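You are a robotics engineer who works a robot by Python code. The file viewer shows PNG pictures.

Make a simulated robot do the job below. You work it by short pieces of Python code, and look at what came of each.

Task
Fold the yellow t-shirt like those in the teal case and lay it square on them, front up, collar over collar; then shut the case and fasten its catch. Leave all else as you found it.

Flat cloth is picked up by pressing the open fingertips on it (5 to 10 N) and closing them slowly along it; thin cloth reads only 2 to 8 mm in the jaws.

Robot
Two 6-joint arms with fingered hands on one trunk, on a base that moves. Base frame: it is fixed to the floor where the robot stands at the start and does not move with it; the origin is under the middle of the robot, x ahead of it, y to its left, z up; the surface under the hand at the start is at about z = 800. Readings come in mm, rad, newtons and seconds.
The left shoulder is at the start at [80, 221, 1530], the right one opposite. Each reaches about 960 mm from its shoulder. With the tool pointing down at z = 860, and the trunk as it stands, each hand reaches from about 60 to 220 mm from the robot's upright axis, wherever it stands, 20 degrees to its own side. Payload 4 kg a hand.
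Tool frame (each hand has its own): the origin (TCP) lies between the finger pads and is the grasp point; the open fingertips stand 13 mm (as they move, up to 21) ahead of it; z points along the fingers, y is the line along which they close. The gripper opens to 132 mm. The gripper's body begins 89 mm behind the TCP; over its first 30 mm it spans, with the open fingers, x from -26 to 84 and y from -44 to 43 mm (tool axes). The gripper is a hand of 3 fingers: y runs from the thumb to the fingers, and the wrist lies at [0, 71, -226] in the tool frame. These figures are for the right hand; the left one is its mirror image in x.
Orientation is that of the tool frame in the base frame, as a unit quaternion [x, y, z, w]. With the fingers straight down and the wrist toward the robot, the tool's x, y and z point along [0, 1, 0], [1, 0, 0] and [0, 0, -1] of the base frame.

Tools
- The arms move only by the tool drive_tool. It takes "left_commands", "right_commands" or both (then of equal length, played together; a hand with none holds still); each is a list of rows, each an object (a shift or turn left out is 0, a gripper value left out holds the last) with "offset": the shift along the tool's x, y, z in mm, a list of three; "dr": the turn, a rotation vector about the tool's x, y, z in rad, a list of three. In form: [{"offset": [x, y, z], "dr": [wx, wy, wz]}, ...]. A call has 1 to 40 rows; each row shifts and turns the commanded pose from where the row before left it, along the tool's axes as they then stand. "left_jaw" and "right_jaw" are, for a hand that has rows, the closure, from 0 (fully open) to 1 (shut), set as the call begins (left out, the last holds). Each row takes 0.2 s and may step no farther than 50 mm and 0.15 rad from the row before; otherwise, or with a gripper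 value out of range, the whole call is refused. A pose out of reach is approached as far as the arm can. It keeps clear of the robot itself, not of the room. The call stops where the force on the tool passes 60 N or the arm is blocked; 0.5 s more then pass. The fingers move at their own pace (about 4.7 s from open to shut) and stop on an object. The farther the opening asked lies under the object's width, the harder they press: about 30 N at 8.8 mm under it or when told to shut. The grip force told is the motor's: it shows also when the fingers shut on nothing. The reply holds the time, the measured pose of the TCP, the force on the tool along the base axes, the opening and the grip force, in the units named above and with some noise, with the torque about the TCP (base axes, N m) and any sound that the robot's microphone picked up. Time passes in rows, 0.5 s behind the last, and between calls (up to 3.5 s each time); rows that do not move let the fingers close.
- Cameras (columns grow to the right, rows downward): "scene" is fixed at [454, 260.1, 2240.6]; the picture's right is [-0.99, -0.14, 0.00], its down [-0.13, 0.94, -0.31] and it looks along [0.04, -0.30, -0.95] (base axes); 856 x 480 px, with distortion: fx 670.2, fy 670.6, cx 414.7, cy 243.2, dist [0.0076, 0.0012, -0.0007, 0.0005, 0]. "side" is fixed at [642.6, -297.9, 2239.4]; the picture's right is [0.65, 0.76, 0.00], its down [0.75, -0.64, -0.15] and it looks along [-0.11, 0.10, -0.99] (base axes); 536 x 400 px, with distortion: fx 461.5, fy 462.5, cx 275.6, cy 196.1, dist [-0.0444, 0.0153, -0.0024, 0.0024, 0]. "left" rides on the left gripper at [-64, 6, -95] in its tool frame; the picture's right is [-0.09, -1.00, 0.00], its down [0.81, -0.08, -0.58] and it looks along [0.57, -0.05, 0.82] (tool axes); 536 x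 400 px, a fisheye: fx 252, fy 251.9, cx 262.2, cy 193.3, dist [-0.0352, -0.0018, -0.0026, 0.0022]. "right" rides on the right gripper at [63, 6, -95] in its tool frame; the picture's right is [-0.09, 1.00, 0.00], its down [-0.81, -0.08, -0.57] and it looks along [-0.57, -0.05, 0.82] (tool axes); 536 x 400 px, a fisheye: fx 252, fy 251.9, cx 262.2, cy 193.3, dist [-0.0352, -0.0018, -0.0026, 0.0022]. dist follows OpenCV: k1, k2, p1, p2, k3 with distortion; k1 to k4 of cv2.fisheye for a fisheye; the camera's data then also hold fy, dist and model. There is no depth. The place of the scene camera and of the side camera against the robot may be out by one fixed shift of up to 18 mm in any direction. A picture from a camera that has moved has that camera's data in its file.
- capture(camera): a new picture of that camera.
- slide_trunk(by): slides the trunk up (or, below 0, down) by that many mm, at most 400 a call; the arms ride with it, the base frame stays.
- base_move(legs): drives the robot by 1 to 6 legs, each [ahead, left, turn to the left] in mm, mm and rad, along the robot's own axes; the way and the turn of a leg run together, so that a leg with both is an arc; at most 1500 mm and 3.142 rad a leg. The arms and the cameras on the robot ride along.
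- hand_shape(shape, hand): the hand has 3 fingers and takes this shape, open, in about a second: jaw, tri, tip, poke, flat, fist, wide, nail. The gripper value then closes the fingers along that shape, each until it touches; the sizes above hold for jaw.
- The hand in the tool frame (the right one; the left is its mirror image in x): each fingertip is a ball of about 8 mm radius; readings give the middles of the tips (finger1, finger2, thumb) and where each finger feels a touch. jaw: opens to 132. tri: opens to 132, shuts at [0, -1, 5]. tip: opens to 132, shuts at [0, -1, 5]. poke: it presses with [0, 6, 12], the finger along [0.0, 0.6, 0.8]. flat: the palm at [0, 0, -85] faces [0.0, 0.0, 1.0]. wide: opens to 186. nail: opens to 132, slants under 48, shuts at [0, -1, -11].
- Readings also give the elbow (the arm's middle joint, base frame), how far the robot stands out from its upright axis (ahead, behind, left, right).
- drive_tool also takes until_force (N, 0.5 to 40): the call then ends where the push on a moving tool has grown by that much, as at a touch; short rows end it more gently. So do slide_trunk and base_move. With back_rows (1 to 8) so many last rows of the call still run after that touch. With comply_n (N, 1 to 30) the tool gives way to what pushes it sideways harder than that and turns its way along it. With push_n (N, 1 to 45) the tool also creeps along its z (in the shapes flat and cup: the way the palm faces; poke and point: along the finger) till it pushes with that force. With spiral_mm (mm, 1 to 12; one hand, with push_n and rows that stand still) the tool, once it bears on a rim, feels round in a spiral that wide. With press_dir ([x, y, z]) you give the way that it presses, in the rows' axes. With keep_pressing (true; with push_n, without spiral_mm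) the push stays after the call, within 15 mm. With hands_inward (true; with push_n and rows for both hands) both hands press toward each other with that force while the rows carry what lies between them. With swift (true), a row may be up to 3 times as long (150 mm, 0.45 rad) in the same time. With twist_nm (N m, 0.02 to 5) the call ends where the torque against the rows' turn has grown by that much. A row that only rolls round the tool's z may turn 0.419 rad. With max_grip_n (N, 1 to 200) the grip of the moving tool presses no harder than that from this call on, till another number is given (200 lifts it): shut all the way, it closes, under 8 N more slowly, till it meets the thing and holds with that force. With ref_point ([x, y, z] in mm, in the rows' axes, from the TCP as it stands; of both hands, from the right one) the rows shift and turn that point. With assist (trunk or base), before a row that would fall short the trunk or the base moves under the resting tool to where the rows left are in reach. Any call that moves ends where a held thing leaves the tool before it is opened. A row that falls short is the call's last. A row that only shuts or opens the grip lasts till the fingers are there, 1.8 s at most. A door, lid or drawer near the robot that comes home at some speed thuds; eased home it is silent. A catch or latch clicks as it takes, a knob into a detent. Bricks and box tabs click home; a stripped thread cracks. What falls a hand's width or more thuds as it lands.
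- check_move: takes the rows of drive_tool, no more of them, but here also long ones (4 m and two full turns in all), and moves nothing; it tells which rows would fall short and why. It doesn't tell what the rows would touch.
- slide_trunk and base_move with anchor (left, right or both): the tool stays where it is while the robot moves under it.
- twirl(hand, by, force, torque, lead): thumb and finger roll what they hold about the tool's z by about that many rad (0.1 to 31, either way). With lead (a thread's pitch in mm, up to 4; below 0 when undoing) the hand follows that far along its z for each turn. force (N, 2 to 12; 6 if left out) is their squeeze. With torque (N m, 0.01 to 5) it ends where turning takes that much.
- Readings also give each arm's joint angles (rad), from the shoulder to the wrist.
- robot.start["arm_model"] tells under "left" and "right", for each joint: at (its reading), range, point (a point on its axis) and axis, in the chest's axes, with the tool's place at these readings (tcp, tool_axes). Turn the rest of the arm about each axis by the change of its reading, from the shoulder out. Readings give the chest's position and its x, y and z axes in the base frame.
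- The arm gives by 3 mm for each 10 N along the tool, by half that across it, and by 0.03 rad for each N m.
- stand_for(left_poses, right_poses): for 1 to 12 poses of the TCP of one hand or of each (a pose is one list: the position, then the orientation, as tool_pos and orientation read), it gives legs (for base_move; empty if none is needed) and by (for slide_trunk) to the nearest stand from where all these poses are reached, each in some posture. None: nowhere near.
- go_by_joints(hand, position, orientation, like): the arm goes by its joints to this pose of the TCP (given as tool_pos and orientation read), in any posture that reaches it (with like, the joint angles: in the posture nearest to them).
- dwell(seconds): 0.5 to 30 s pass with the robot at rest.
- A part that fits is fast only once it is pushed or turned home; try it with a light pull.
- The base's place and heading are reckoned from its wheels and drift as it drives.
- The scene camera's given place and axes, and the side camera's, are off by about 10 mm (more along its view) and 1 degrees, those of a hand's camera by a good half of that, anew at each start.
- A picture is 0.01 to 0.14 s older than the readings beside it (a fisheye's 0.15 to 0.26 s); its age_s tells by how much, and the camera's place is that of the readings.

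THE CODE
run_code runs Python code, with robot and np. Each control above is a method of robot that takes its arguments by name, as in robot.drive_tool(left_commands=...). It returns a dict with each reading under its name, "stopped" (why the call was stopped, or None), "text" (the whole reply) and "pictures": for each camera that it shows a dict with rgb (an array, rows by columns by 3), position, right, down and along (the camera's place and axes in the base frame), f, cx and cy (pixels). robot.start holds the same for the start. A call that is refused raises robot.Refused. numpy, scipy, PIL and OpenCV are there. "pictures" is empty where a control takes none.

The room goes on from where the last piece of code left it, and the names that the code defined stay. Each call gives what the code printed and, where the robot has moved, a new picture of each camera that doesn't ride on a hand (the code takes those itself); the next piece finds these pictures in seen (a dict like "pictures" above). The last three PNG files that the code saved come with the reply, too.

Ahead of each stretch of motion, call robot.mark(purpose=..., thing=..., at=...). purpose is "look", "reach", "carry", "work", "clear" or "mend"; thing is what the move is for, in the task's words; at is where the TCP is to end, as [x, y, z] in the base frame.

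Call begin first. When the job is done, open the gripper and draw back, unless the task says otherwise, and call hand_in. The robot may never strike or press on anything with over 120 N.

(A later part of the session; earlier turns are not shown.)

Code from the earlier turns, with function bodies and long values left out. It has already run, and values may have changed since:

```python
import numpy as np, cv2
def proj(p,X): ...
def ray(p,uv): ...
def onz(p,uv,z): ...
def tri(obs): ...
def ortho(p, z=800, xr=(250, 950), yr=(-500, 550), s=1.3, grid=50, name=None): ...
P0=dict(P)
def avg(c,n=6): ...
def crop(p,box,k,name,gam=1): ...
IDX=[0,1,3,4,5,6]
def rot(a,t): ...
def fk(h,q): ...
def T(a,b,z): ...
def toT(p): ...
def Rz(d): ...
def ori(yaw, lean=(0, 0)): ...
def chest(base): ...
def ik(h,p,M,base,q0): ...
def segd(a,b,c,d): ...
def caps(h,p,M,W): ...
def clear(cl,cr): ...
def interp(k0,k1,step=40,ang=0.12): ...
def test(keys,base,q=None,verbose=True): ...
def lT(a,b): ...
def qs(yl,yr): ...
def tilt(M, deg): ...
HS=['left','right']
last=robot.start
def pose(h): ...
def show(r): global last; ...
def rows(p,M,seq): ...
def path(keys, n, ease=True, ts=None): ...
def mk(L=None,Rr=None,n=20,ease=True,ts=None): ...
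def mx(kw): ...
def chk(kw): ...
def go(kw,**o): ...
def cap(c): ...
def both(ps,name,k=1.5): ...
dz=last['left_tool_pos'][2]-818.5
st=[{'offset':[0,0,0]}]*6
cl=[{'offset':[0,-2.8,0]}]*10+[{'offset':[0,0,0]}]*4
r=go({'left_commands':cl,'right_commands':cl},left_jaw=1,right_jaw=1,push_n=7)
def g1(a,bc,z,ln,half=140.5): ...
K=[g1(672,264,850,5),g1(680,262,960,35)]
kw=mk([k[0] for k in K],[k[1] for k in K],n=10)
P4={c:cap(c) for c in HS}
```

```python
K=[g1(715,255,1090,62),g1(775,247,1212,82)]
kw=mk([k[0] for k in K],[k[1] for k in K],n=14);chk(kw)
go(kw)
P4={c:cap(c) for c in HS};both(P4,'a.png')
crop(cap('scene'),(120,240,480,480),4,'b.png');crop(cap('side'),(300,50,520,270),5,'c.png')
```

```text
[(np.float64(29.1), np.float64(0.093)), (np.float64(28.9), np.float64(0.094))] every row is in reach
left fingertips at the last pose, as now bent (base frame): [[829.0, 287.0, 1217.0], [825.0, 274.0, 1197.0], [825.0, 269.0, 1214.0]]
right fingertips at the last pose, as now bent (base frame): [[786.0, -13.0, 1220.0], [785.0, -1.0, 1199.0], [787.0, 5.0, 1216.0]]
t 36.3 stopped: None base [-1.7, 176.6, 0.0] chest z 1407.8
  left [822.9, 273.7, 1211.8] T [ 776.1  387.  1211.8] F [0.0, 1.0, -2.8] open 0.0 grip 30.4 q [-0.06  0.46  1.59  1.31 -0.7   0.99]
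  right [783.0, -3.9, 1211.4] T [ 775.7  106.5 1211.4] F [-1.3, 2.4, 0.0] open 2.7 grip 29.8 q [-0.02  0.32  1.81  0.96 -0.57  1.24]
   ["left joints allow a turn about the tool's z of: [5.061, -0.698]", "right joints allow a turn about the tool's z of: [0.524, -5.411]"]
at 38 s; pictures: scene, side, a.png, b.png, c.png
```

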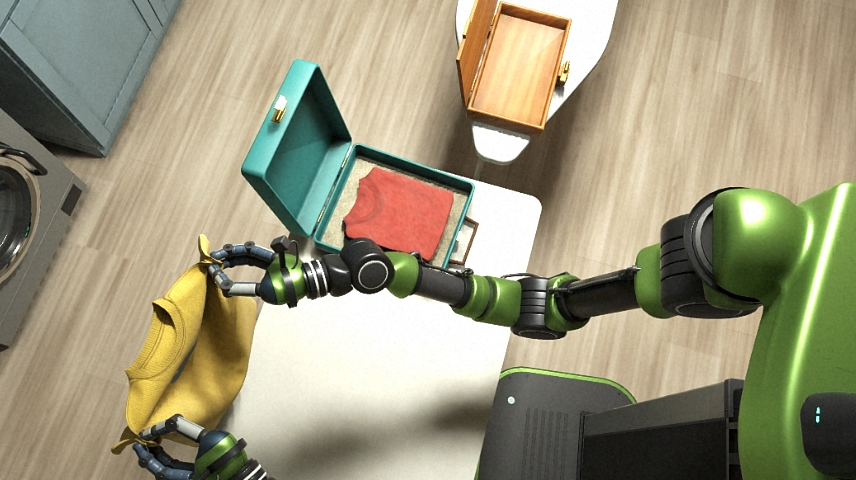

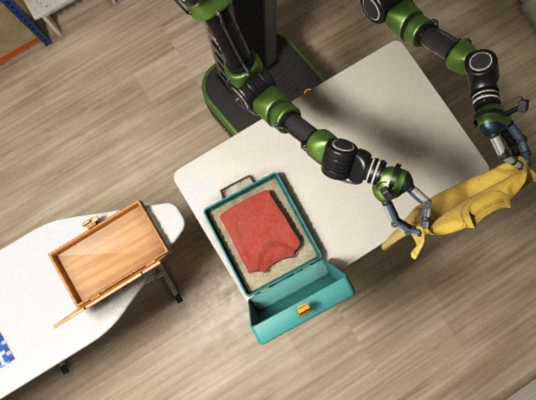

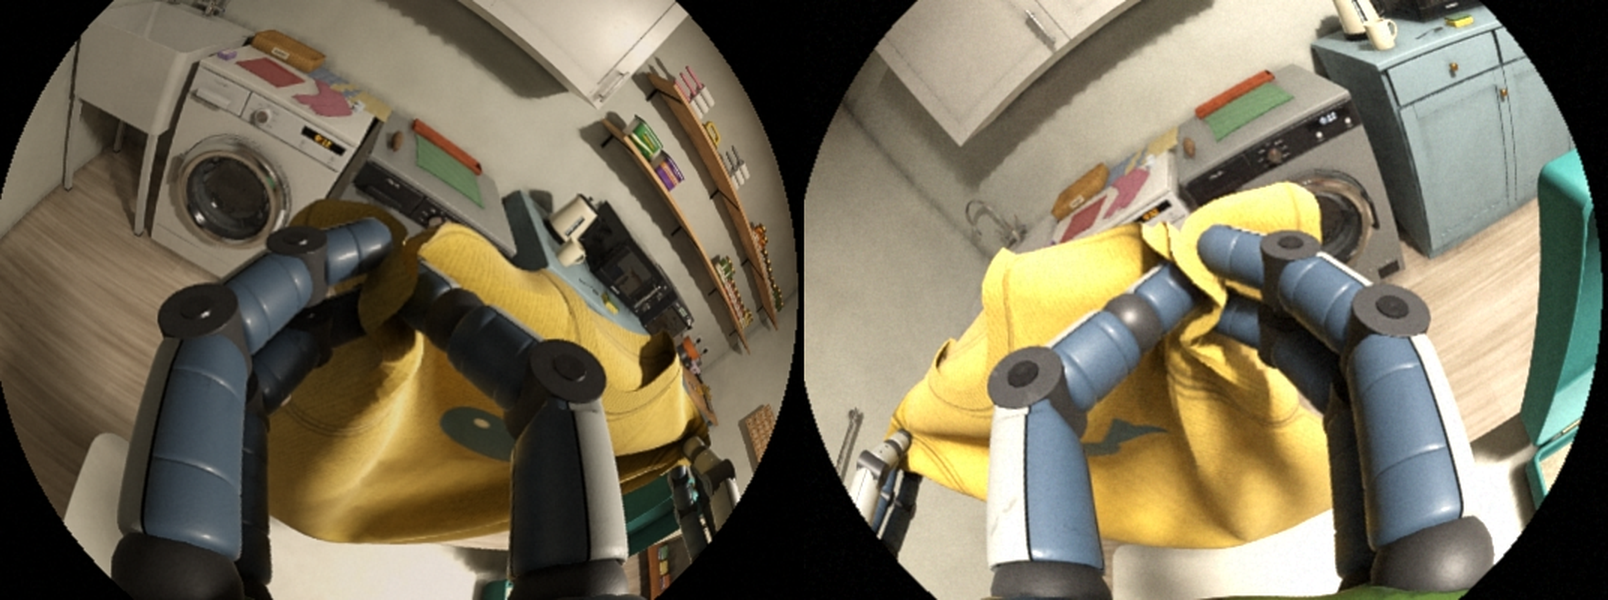

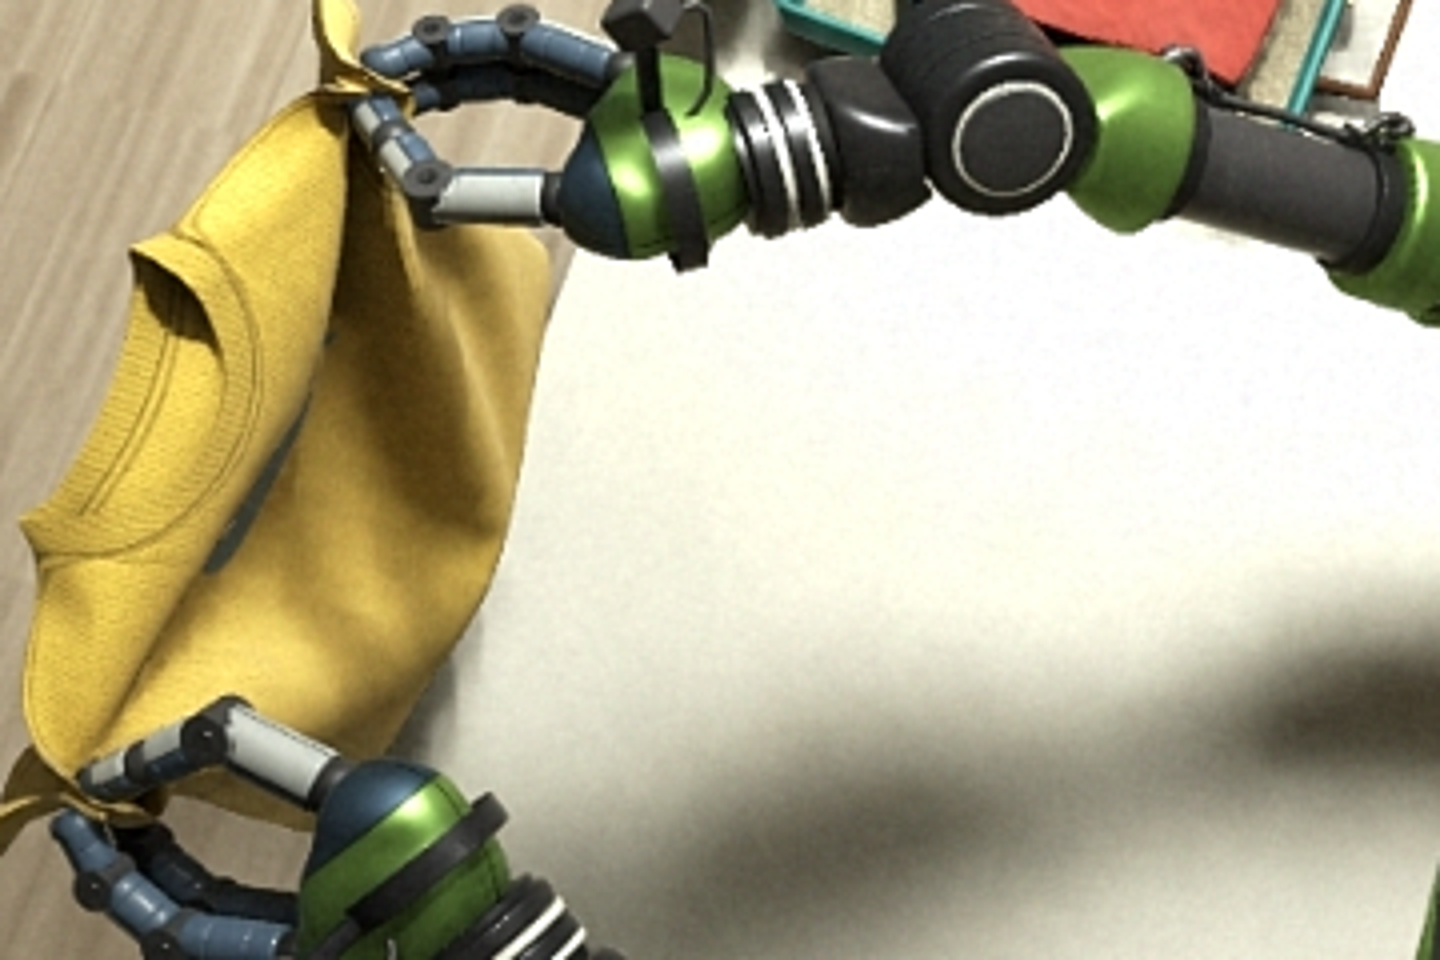

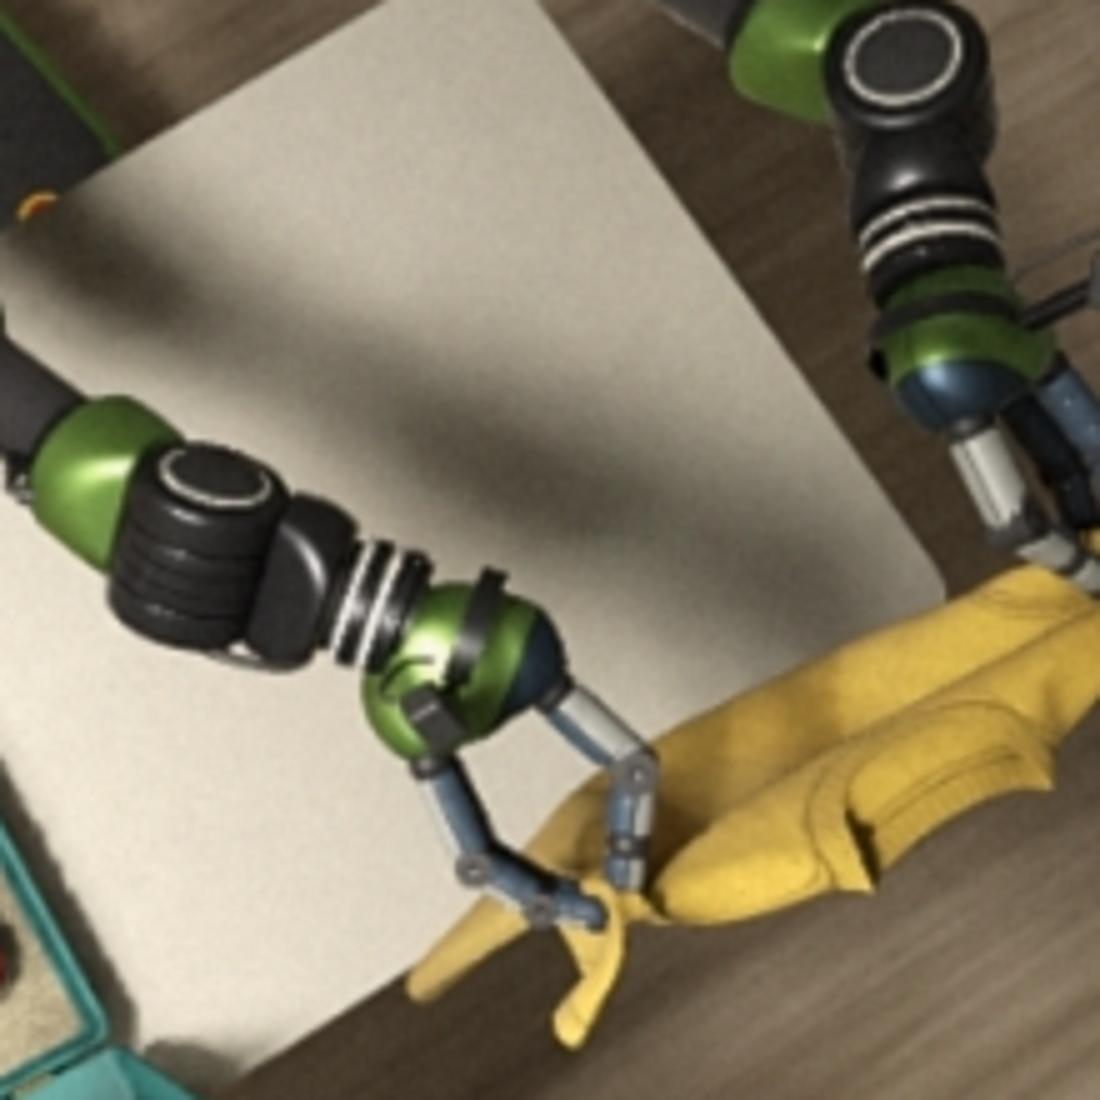

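```python
def curbase():
    b=last['robot x, y, heading'];return (b[0],b[1],np.degrees(b[2]),last['chest position'][2]-1530)
def curq(): return {h:np.array(last[h+'_joint angles'])[IDX] for h in HS}
for K in [[g1(700,247,1172,82),g1(570,247,1070,75),g1(450,247,960,62),g1(370,247,885,50),g1(325,247,848,42)],
          [g1(700,247,1172,82),g1(570,247,1070,70),g1(450,247,960,55),g1(370,247,885,42),g1(325,247,848,35)]]:
    test([[pose('left'),pose('right')]]+[list(k) for k in K],curbase(),curq())
    kw=mk([k[0] for k in K],[k[1] for k in K],n=28);chk(kw)
```

```text
err 0 margin 0.77 clear 191 L [-0.06  0.47  1.57  1.32 -0.7   0.98] R [-0.02  0.33  1.8   0.96 -0.57  1.24]
err 0 margin 0.59 clear 191 L [-0.04  0.24  1.79  1.34 -0.71  0.96] R [-0.05  0.1   1.98  0.97 -0.52  1.21]
err 0 margin 0.42 clear 191 L [-0.   -0.14  2.02  1.39 -0.75  0.89] R [-0.14 -0.29  2.15  1.03 -0.38  1.13]
err 0 margin 0.39 clear 191 L [ 0.07 -0.45  2.08  1.4  -0.82  0.85] R [-0.33 -0.58  2.16  0.91 -0.18  1.31]
err 0 margin 0.21 clear 191 L [ 0.14 -0.6   2.07  1.32 -0.9   0.89] R [-0.55 -0.71  2.12 -0.43 -0.13  2.79]
err 0 margin -0.33 clear 191 L [ 0.2  -0.66  2.06  1.24 -0.97  0.95] R [-0.73 -0.75  2.1  -0.83 -0.26  3.33]
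[(np.float64(30.6), np.float64(0.046)), (np.float64(30.7), np.float64(0.046))] left hand would fall short: row 26, 27, 28 (row 26: the arm would meet the robot's body; short by 7.0 mm and 0.017 rad; the last pose is in reach with the trunk moved by 150.0 mm; with assist the robot looks for a place from which the rows are in reach)
right hand would fall short: row 26 (row 26: joint 6 at its end (1 is at the shoulder); short by 11.0 mm and 0.017 rad; another posture of the arm reaches the last pose; with assist the robot looks for a place from which the rows are in reach)
left fingertips at the last pose, as now bent (base frame): [[386.0, 353.0, 849.0], [369.0, 342.0, 836.0], [380.0, 335.0, 848.0]]
right fingertips at the last pose, as now bent (base frame): [[346.0, 50.0, 850.0], [332.0, 64.0, 836.0], [345.0, 69.0, 848.0]]
err 0 margin 0.77 clear 191 L [-0.06  0.47  1.57  1.32 -0.7   0.98] R [-0.02  0.33  1.8   0.96 -0.57  1.24]
err 0 margin 0.59 clear 191 L [-0.04  0.24  1.79  1.34 -0.71  0.96] R [-0.05  0.1   1.98  0.97 -0.52  1.21]
err 0 margin 0.37 clear 191 L [-0.   -0.12  2.05  1.24 -0.79  1.09] R [-0.14 -0.27  2.19  0.79 -0.47  1.42]
err 0 margin 0.33 clear 191 L [ 0.06 -0.42  2.14  1.19 -0.87  1.12] R [-0.3  -0.56  2.23  0.55 -0.35  1.74]
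err 0 margin 0.35 clear 191 L [ 0.11 -0.56  2.13  1.11 -0.95  1.17] R [-0.47 -0.68  2.19  0.17 -0.33  2.25]
err 0 margin 0.37 clear 191 L [ 0.16 -0.62  2.11  1.07 -1.01  1.18] R [-0.6  -0.73  2.15 -0.09 -0.34  2.63]
[(np.float64(30.5), np.float64(0.049)), (np.float64(30.5), np.float64(0.049))] every row is in reach
left fingertips at the last pose, as now bent (base frame): [[386.0, 353.0, 849.0], [368.0, 342.0, 837.0], [380.0, 336.0, 847.0]]
right fingertips at the last pose, as now bent (base frame): [[345.0, 50.0, 849.0], [330.0, 64.0, 837.0], [344.0, 69.0, 847.0]]
at 38 s; pictures: scene, side
```

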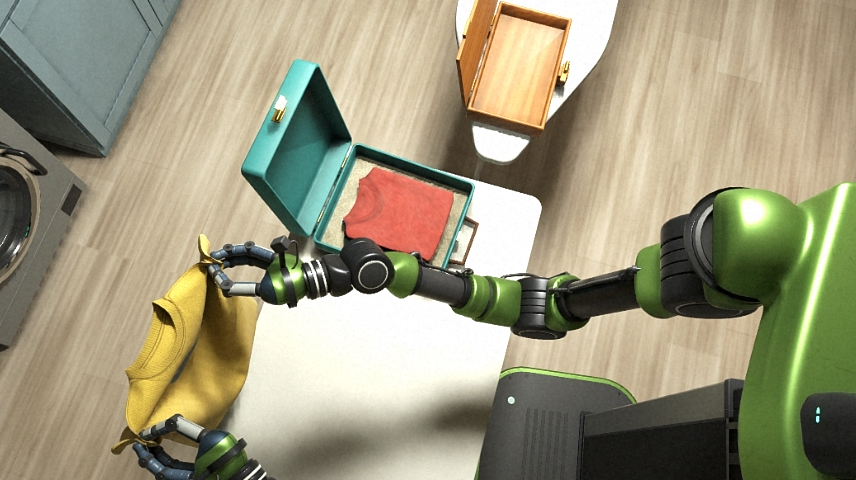

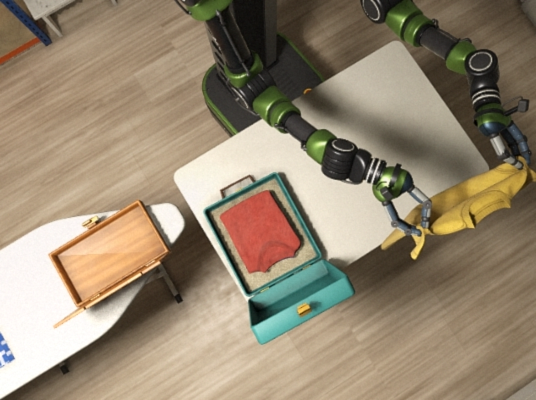

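```python
print(onz(P0['side'],(50,45),0),onz(P0['side'],(200,0),0),onz(P0['side'],(280,0),0))
robot.mark(purpose='work',thing='yellow t-shirt',at=list(T(325,387,850)))
K=[g1(725,247,1178,82),g1(650,247,1105,82),g1(575,247,1030,80)]
kw=mk([k[0] for k in K],[k[1] for k in K],n=13)
go(kw)
P4={c:cap(c) for c in HS};both(P4,'a.png')
crop(cap('scene'),(160,240,520,480),4,'b.png');crop(cap('side'),(280,30,500,250),5,'c.png')
```

```text
[-988.05769173 -460.8582536     0.        ] [-666.04116042  295.14347254    0.        ] [-389.70714271  614.94478367    0.        ]
t 41.4 stopped: None base [-1.7, 176.6, 0.0] chest z 1407.8
  left [624.1, 303.8, 1030.1] T [ 575.   388.8 1030.1] F [-0.2, 0.9, -2.5] open 0.0 grip 29.7 q [ 0.   -0.15  1.85  1.69 -0.74  0.51]
  right [584.2, 25.1, 1029.7] T [ 574.8  107.2 1029.7] F [-0.4, 2.7, 0.4] open 2.7 grip 30.2 q [-0.15 -0.3   1.98  1.73 -0.33  0.35]
   ["left joints allow a turn about the tool's z of: [5.061, -0.873]", "right joints allow a turn about the tool's z of: [0.0, -5.585]"]
at 43 s; pictures: scene, side, a.png, b.png, c.png
```

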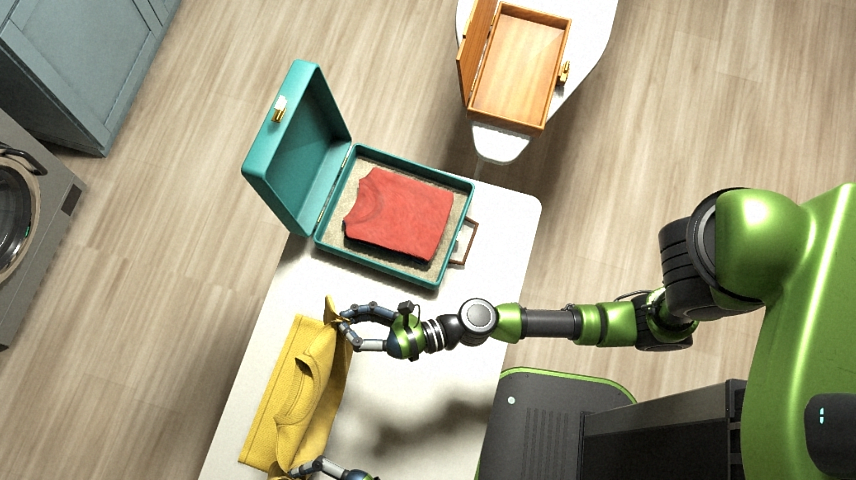

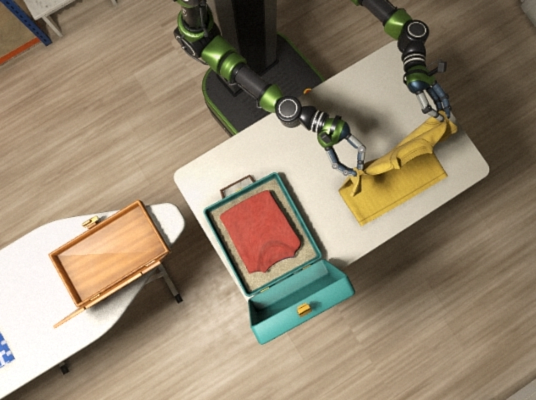

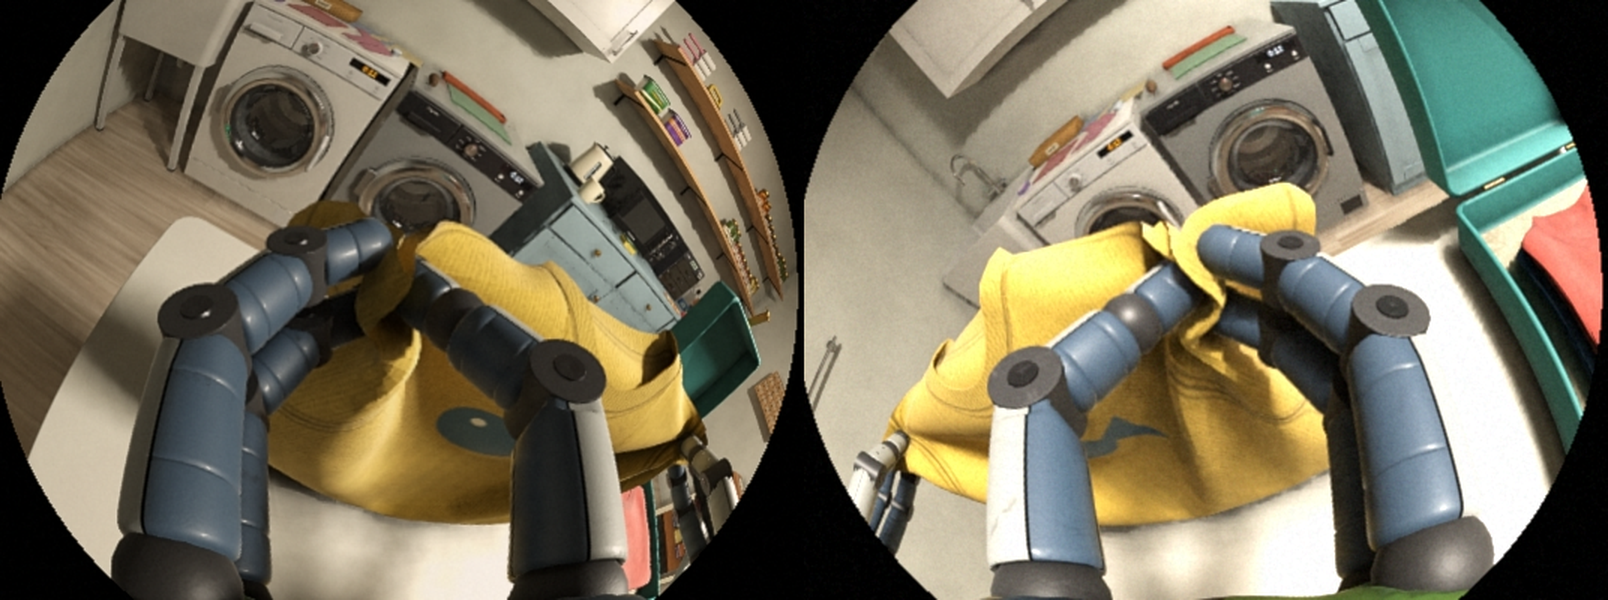

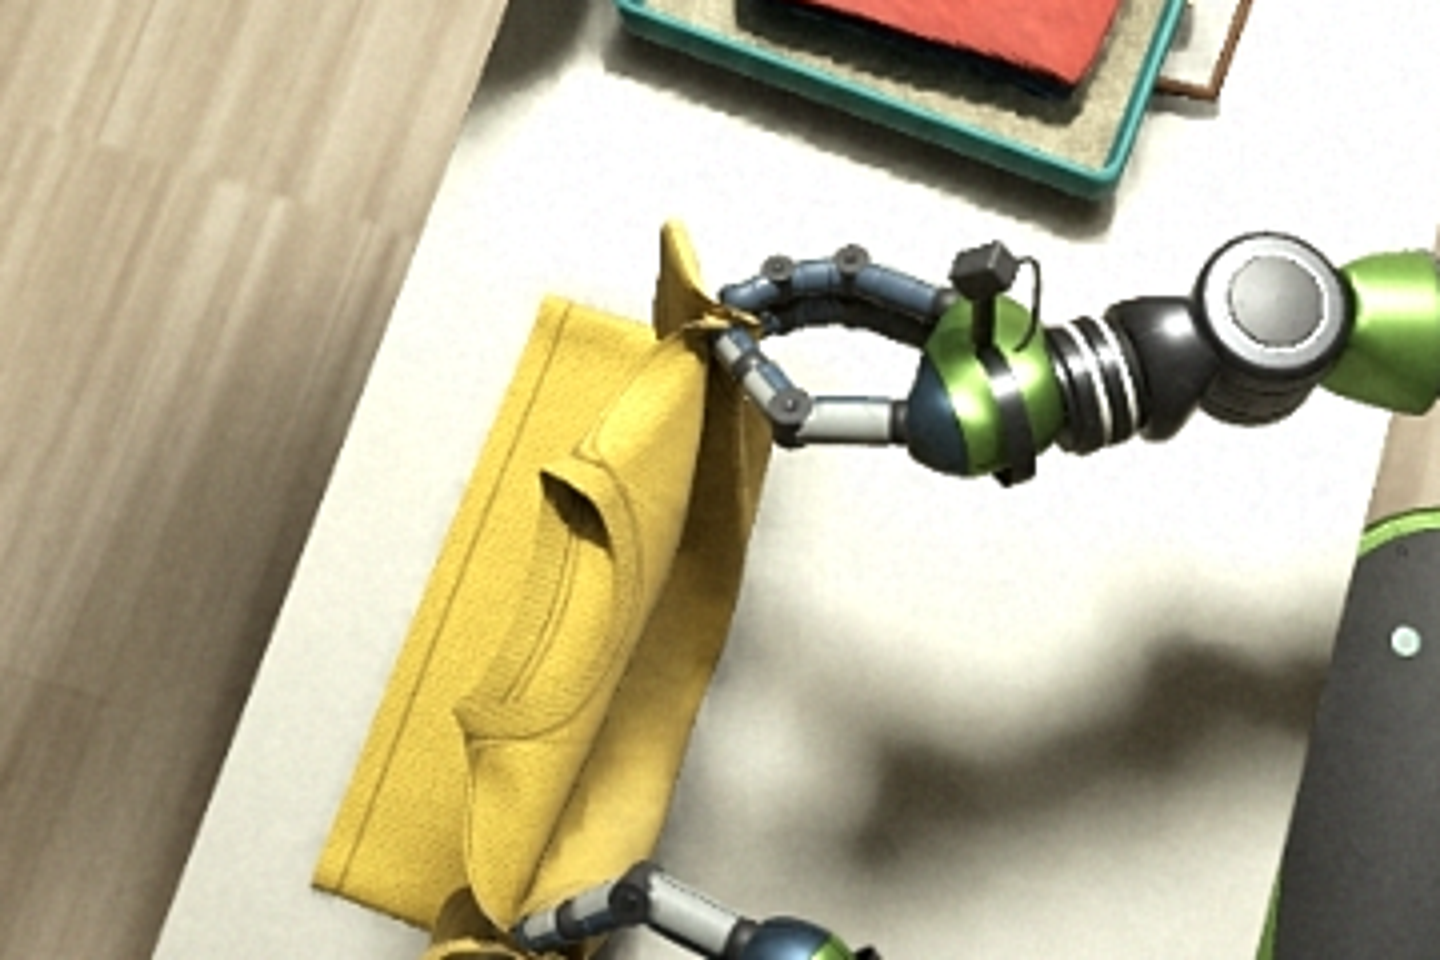

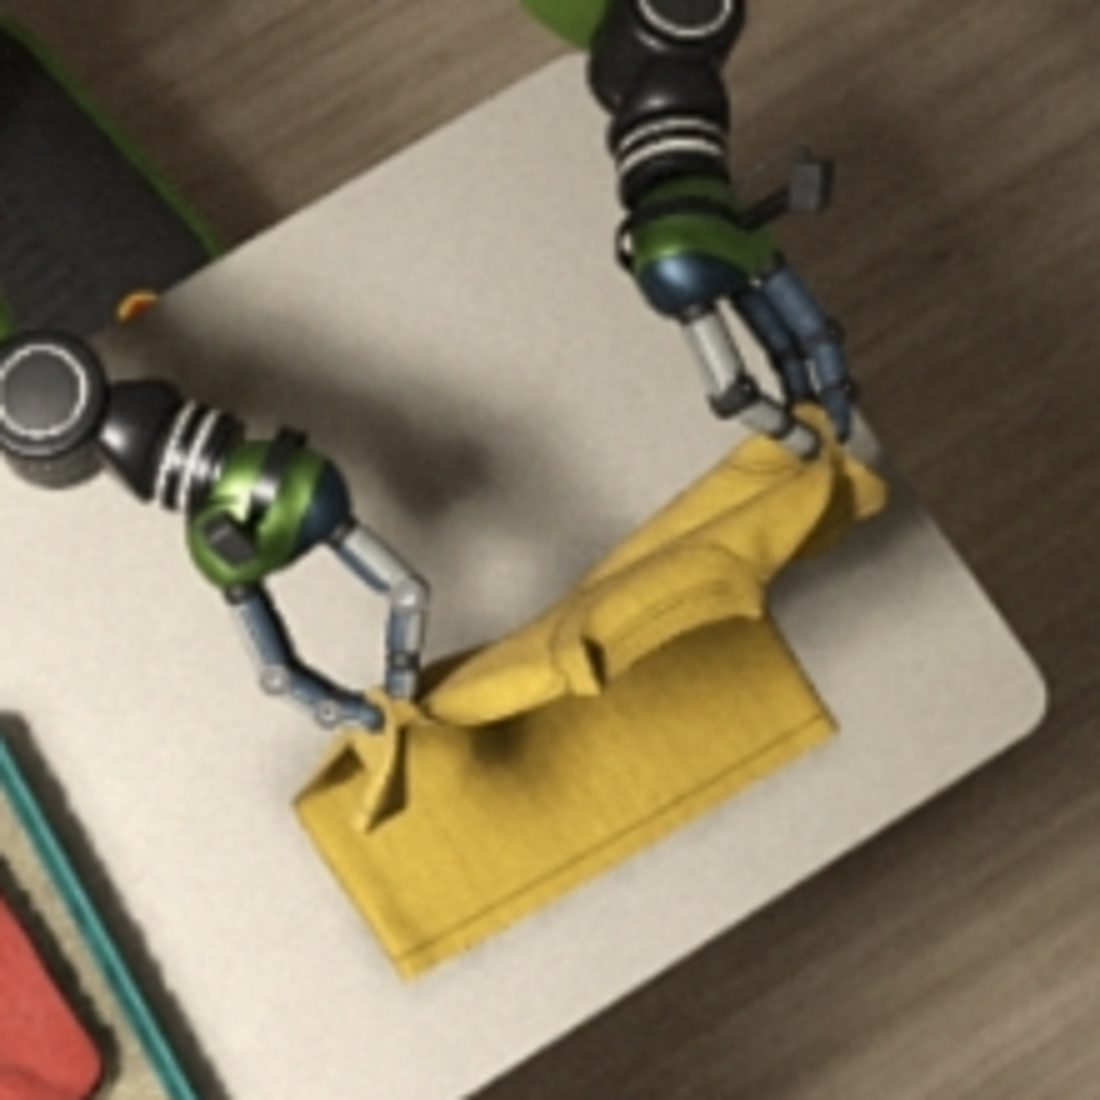

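```python
ps=cap('side')
for uv in [(362,225.5),(447,176)]: print(toT(onz(ps,uv,802)+[-8,2,0]))
show(robot.base_move(legs=[[-85,10,0]]))
K=[g1(440,247,965,76),g1(375,247,895,68),g1(322,247,856,62)]
test([[pose('left'),pose('right')]]+[list(k) for k in K],curbase(),curq())
kw=mk([k[0] for k in K],[k[1] for k in K],n=14);chk(kw)
```

```text
[711.1  90.1 802. ]
[726.5 406.6 802. ]
t 48.8 stopped: None base [-86.1, 186.5, -0.005] chest z 1407.8
  left [540.4, 312.8, 1029.3] T [ 490.9  385.9 1029.3] F [-0.3, 1.0, -2.4] open 0.0 grip 29.9 q [-0.   -0.15  1.85  1.69 -0.74  0.5 ]
  right [500.9, 34.4, 1029.1] T [ 491.   104.7 1029.1] F [-1.0, 2.5, 0.4] open 2.5 grip 30.4 q [-0.15 -0.3   1.97  1.73 -0.33  0.35]
err 0 margin 0.59 clear 191 L [ 0.   -0.15  1.85  1.69 -0.74  0.51] R [-0.15 -0.29  1.97  1.71 -0.33  0.37]
err 0 margin 0.62 clear 191 L [ 0.03 -0.27  1.81  1.77 -0.78  0.38] R [-0.22 -0.4   1.92  2.11 -0.3  -0.01]
err 0 margin 0.33 clear 191 L [ 0.08 -0.4   1.79  1.74 -0.83  0.38] R [-0.33 -0.52  1.87  2.53 -0.24 -0.38]
err 0 margin -0.35 clear 191 L [ 0.14 -0.5   1.8   1.69 -0.88  0.41] R [-0.49 -0.6   1.86  3.21 -0.21 -0.98]
[(np.float64(25.2), np.float64(0.036)), (np.float64(25.3), np.float64(0.037))] right hand would fall short: row 13 (row 13: joint 4 at its end (1 is at the shoulder); short by 10.0 mm and 0.017 rad; another posture of the arm reaches the last pose; with assist the robot looks for a place from which the rows are in reach)
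left fingertips at the last pose, as now bent (base frame): [[381.0, 350.0, 860.0], [369.0, 339.0, 842.0], [375.0, 335.0, 857.0]]
right fingertips at the last pose, as now bent (base frame): [[340.0, 51.0, 862.0], [331.0, 63.0, 843.0], [339.0, 69.0, 859.0]]
at 49 s; pictures: scene, side
```

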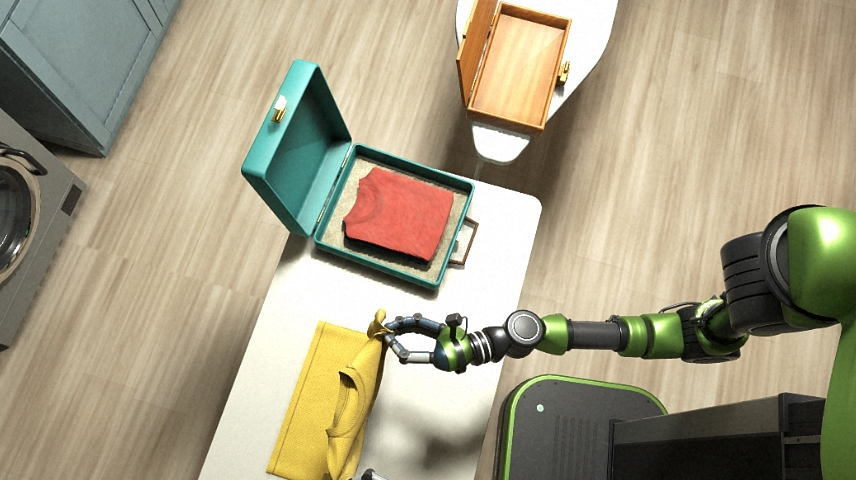

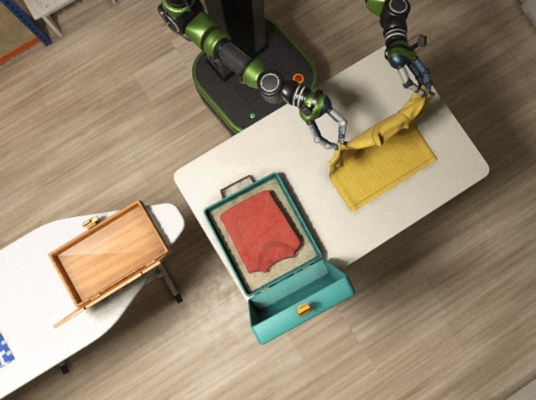

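```python
ps=cap('side')
for uv in [(353,211),(437,160)]: print(toT(onz(ps,uv,802)+[-8,2,0]))
def g1b(a,z,ln,tw):
    l,r_=g1(a,246,z,ln);return l,(r_[0],Rz(tw)@r_[1])
K=[g1b(440,975,76,6),g1b(365,905,66,14),g1b(300,860,56,20)]
test([[pose('left'),pose('right')]]+[list(k) for k in K],curbase(),curq())
kw=mk([k[0] for k in K],[k[1] for k in K],n=14);t=chk(kw)
if 'every row' in t:
    go(kw)
    P4={c:cap(c) for c in HS};both(P4,'a.png')
    crop(cap('scene'),(240,240,600,480),4,'b.png');crop(cap('side'),(250,10,470,230),5,'c.png')
```

```text
[658.1  91.7 802. ]
[666.9 409.7 802. ]
err 0 margin 0.59 clear 191 L [ 0.   -0.15  1.85  1.69 -0.74  0.51] R [-0.15 -0.29  1.97  1.71 -0.33  0.37]
err 0 margin 0.60 clear 196 L [ 0.03 -0.28  1.84  1.74 -0.78  0.42] R [-0.1  -0.41  1.95  1.83 -0.49  0.27]
err 0 margin 0.61 clear 209 L [ 0.08 -0.44  1.87  1.66 -0.82  0.48] R [-0.02 -0.54  1.93  1.71 -0.71  0.4 ]
err 0 margin 0.52 clear 219 L [ 0.15 -0.56  1.91  1.53 -0.88  0.61] R [ 0.05 -0.64  1.95  1.54 -0.86  0.55]
[(np.float64(26.7), np.float64(0.046)), (np.float64(27.3), np.float64(0.059))] every row is in reach
left fingertips at the last pose, as now bent (base frame): [[360.0, 352.0, 863.0], [346.0, 341.0, 847.0], [353.0, 337.0, 860.0]]
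right fingertips at the last pose, as now bent (base frame): [[321.0, 56.0, 865.0], [307.0, 64.0, 848.0], [314.0, 73.0, 862.0]]
t 55.8 stopped: None base [-86.1, 186.4, -0.005] chest z 1407.8
  left [350.3, 340.3, 859.9] T [298.8 386.3 859.9] F [0.5, 0.4, -1.6] open 0.0 grip 30.6 q [ 0.15 -0.56  1.9   1.54 -0.88  0.59]
  right [311.0, 62.0, 860.3] T [299.2 105.2 860.3] F [0.1, 1.2, 0.9] open 2.3 grip 29.9 q [ 0.06 -0.64  1.95  1.54 -0.87  0.54]
   ["left joints allow a turn about the tool's z of: [5.236, -0.873]", "right joints allow a turn about the tool's z of: [0.698, -5.236]"]
at 56 s; pictures: scene, side, a.png, b.png, c.png
```

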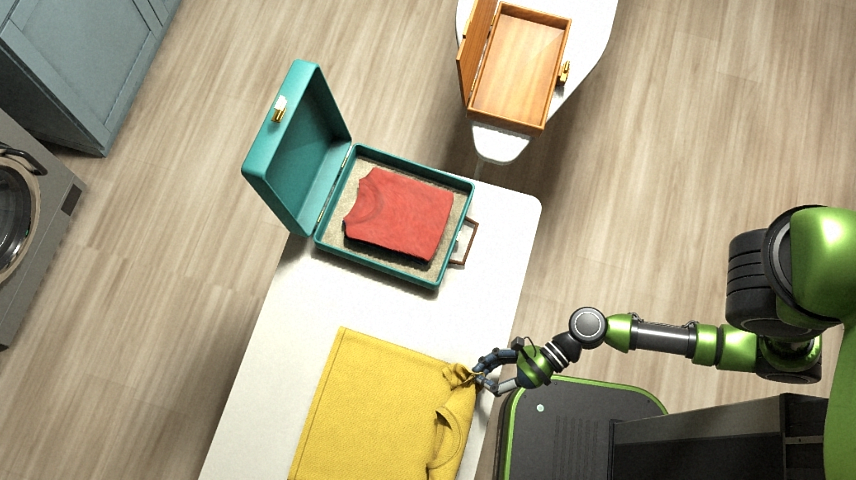

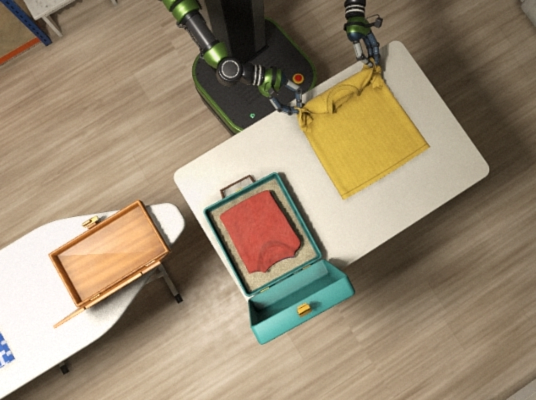

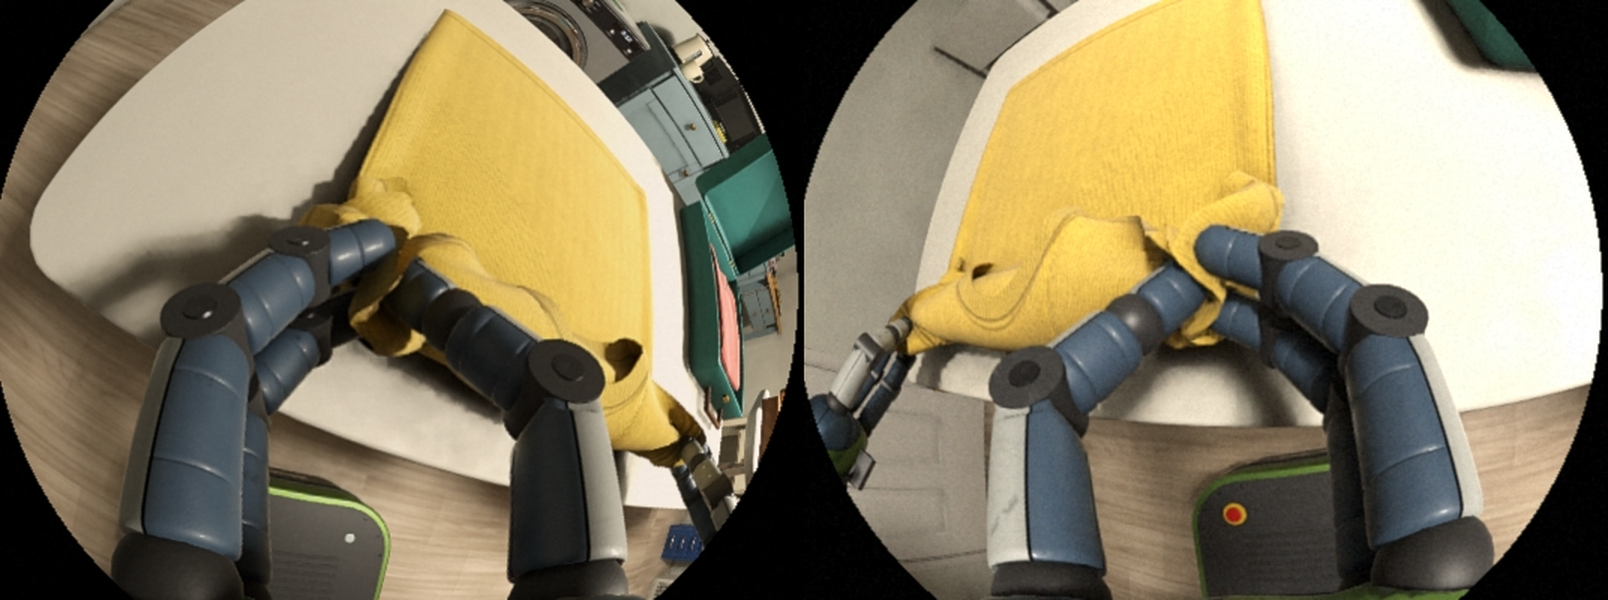

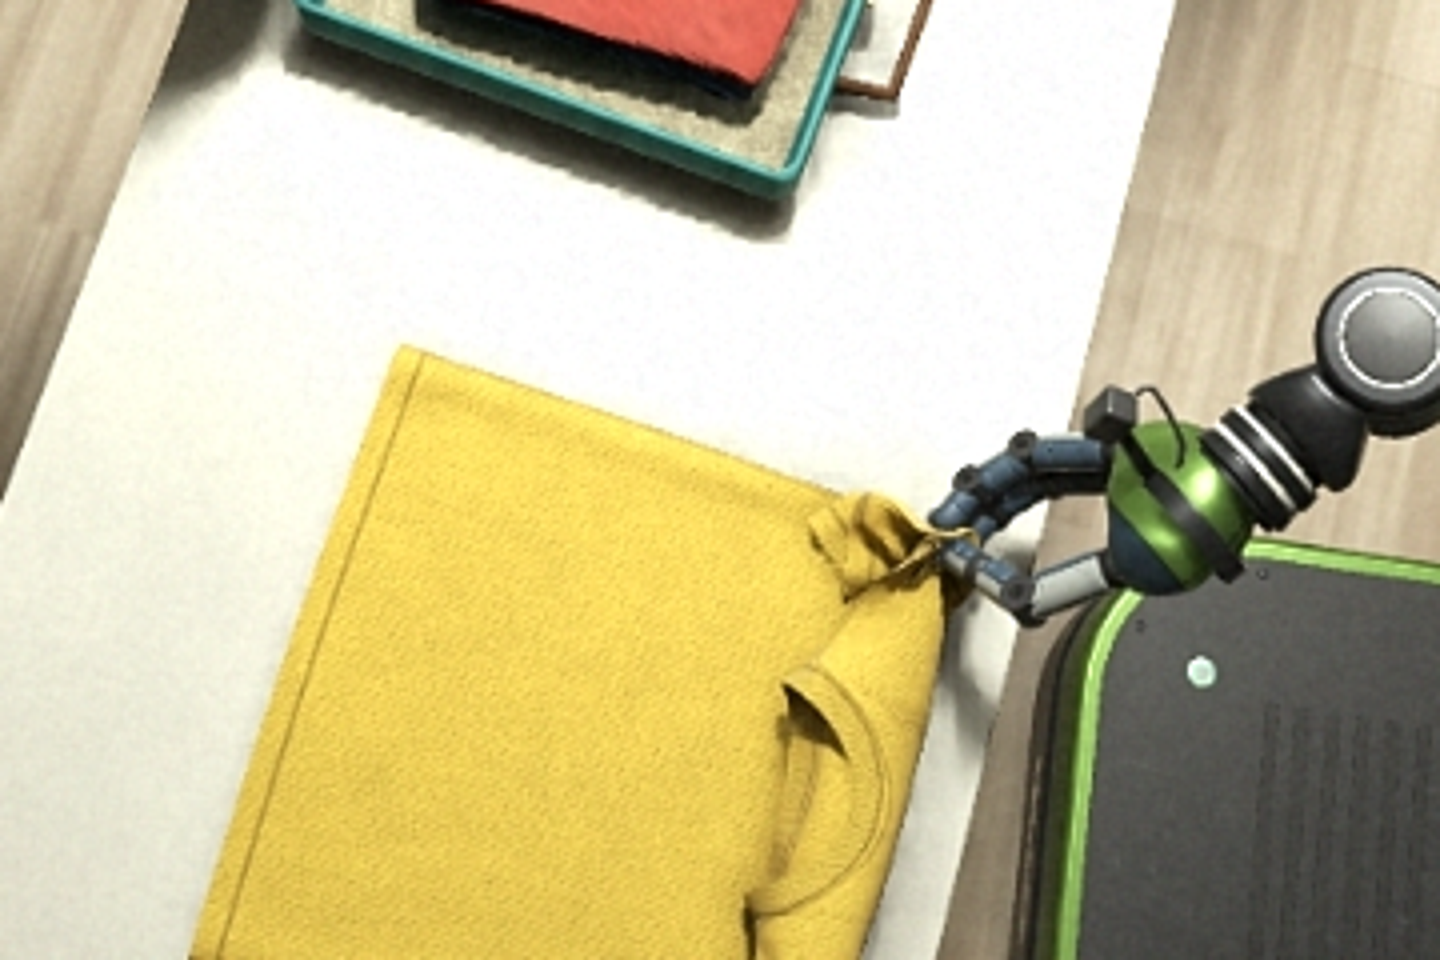

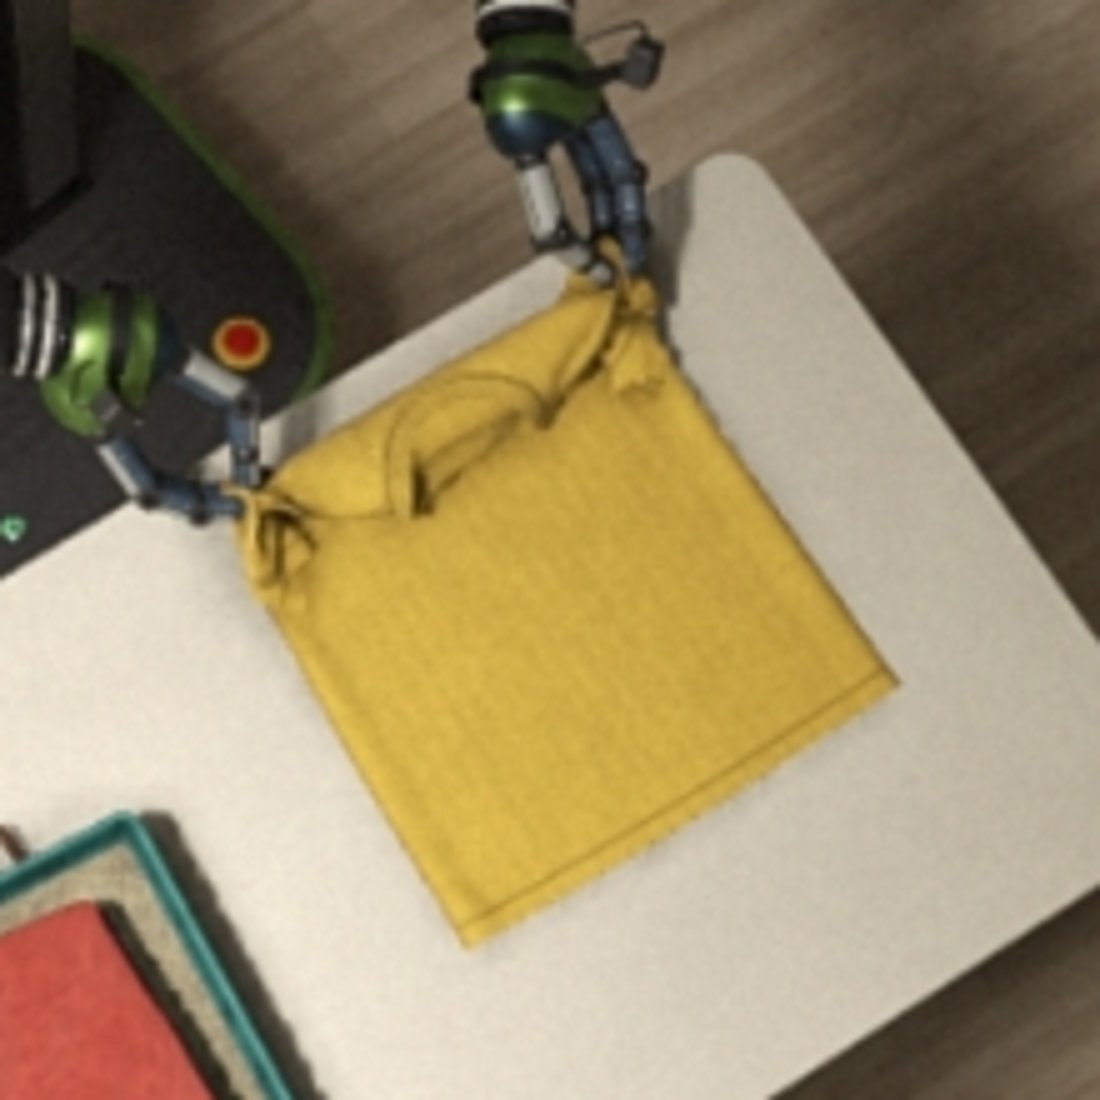

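```python
robot.mark(purpose='mend',thing='yellow t-shirt',at=list(T(755,387,1215)))
K=[g1b(400,990,85,15),g1b(520,1125,105,10),g1b(625,1205,120,8),g1b(755,1215,135,8)]
test([[pose('left'),pose('right')]]+[list(k) for k in K],curbase(),curq())
kw=mk([k[0] for k in K],[k[1] for k in K],n=24);t=chk(kw)
def views(b1=(160,240,520,480),b2=(280,30,500,250)):
    global P4
    P4={c:cap(c) for c in HS+['scene','side']};both(P4,'a.png')
    crop(P4['scene'],b1,4,'b.png');crop(P4['side'],b2,5,'c.png')
if 'every row' in t:
    go(kw);views((100,220,460,480),(316,60,536,280))
```

```text
err 0 margin 0.51 clear 223 L [ 0.16 -0.56  1.91  1.54 -0.89  0.59] R [ 0.05 -0.64  1.96  1.54 -0.86  0.54]
err 0 margin 0.55 clear 219 L [ 0.06 -0.37  1.86  1.98 -0.87  0.12] R [ 0.03 -0.48  1.93  1.98 -0.85  0.06]
err 0 margin 0.64 clear 209 L [-0.01 -0.02  1.71  2.16 -0.88 -0.08] R [ 0.01 -0.15  1.85  2.15 -0.8  -0.14]
err 0 margin 0.51 clear 204 L [-0.05  0.35  1.32  2.36 -1.03 -0.38] R [ 0.02  0.21  1.52  2.32 -0.93 -0.39]
err 56 margin 0.18 clear 202 L [-0.07  0.9   0.36  2.56 -1.52 -0.84] R [ 0.04  0.88  0.33  2.52 -1.54 -0.92]
[(np.float64(41.1), np.float64(0.084)), (np.float64(40.9), np.float64(0.086))] left hand would fall short: row 22, 23, 24 (row 22: the arm is stretched; short by 17.0 mm and 0.035 rad; the last pose is in reach with the trunk moved by -150.0 mm; with assist the robot looks for a place from which the rows are in reach)
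right hand would fall short: row 24 (row 24: the arm is stretched; short by 10.0 mm and 0.017 rad; the last pose is in reach with the trunk moved by -150.0 mm; with assist the robot looks for a place from which the rows are in reach)
left fingertips at the last pose, as now bent (base frame): [[804.0, 289.0, 1222.0], [816.0, 275.0, 1207.0], [804.0, 273.0, 1217.0]]
right fingertips at the last pose, as now bent (base frame): [[758.0, -8.0, 1225.0], [773.0, 3.0, 1210.0], [761.0, 9.0, 1221.0]]
at 56 s; pictures: scene, side
```

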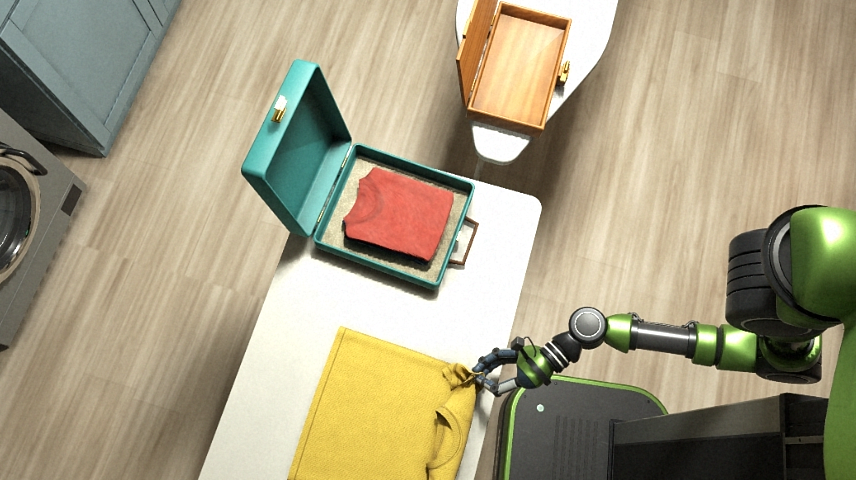

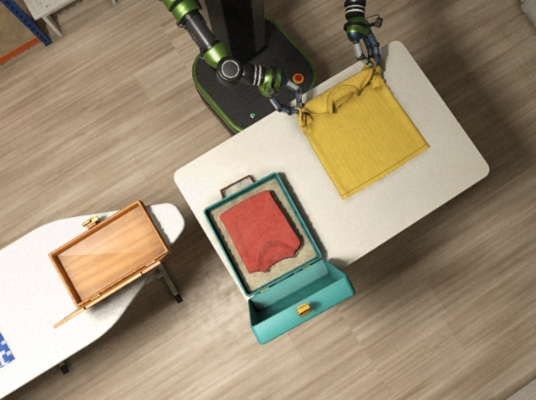

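```python
K=[g1b(400,990,85,15),g1b(520,1125,110,10),g1b(640,1212,135,8)]
kw=mk([k[0] for k in K],[k[1] for k in K],n=20);t=chk(kw)
if 'every row' in t:
    go(kw);show(robot.base_move(legs=[[115,-16,0]]));robot.dwell(seconds=0.5);views((100,220,460,480),(316,60,536,280))
```

```text
[(np.float64(39.9), np.float64(0.096)), (np.float64(39.9), np.float64(0.099))] every row is in reach
left fingertips at the last pose, as now bent (base frame): [[690.0, 305.0, 1219.0], [702.0, 291.0, 1204.0], [690.0, 289.0, 1214.0]]
right fingertips at the last pose, as now bent (base frame): [[644.0, 8.0, 1222.0], [659.0, 19.0, 1207.0], [647.0, 25.0, 1218.0]]
t 61.2 stopped: None base [-86.1, 186.4, -0.005] chest z 1407.8
  left [690.3, 292.2, 1210.6] T [ 642.2  386.6 1210.6] F [-0.3, 2.3, -2.6] open 0.0 grip 30.1 q [-0.06  0.56  0.89  2.5  -1.39 -0.71]
  right [649.0, 16.0, 1211.9] T [ 640.3  107.4 1211.9] F [-2.0, 1.9, -0.3] open 2.3 grip 30.0 q [ 0.02  0.37  1.19  2.48 -1.25 -0.71]
   ["left joints allow a turn about the tool's z of: [1.745, -0.524]", "right joints allow a turn about the tool's z of: [0.524, -1.571]"]
t 63.1 stopped: None base [32.0, 169.8, -0.002] chest z 1407.7
  left [806.7, 275.3, 1209.3] T [ 759.8  386.3 1209.3] F [0.2, 2.2, -2.6] open 0.0 grip 30.0 q [-0.06  0.56  0.88  2.5  -1.39 -0.72]
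  right [764.4, -1.1, 1211.2] T [ 756.9  106.7 1211.2] F [-2.2, 2.3, -0.1] open 2.3 grip 30.6 q [ 0.02  0.37  1.19  2.48 -1.25 -0.72]
at 64 s; pictures: scene, side, a.png, b.png, c.png
```

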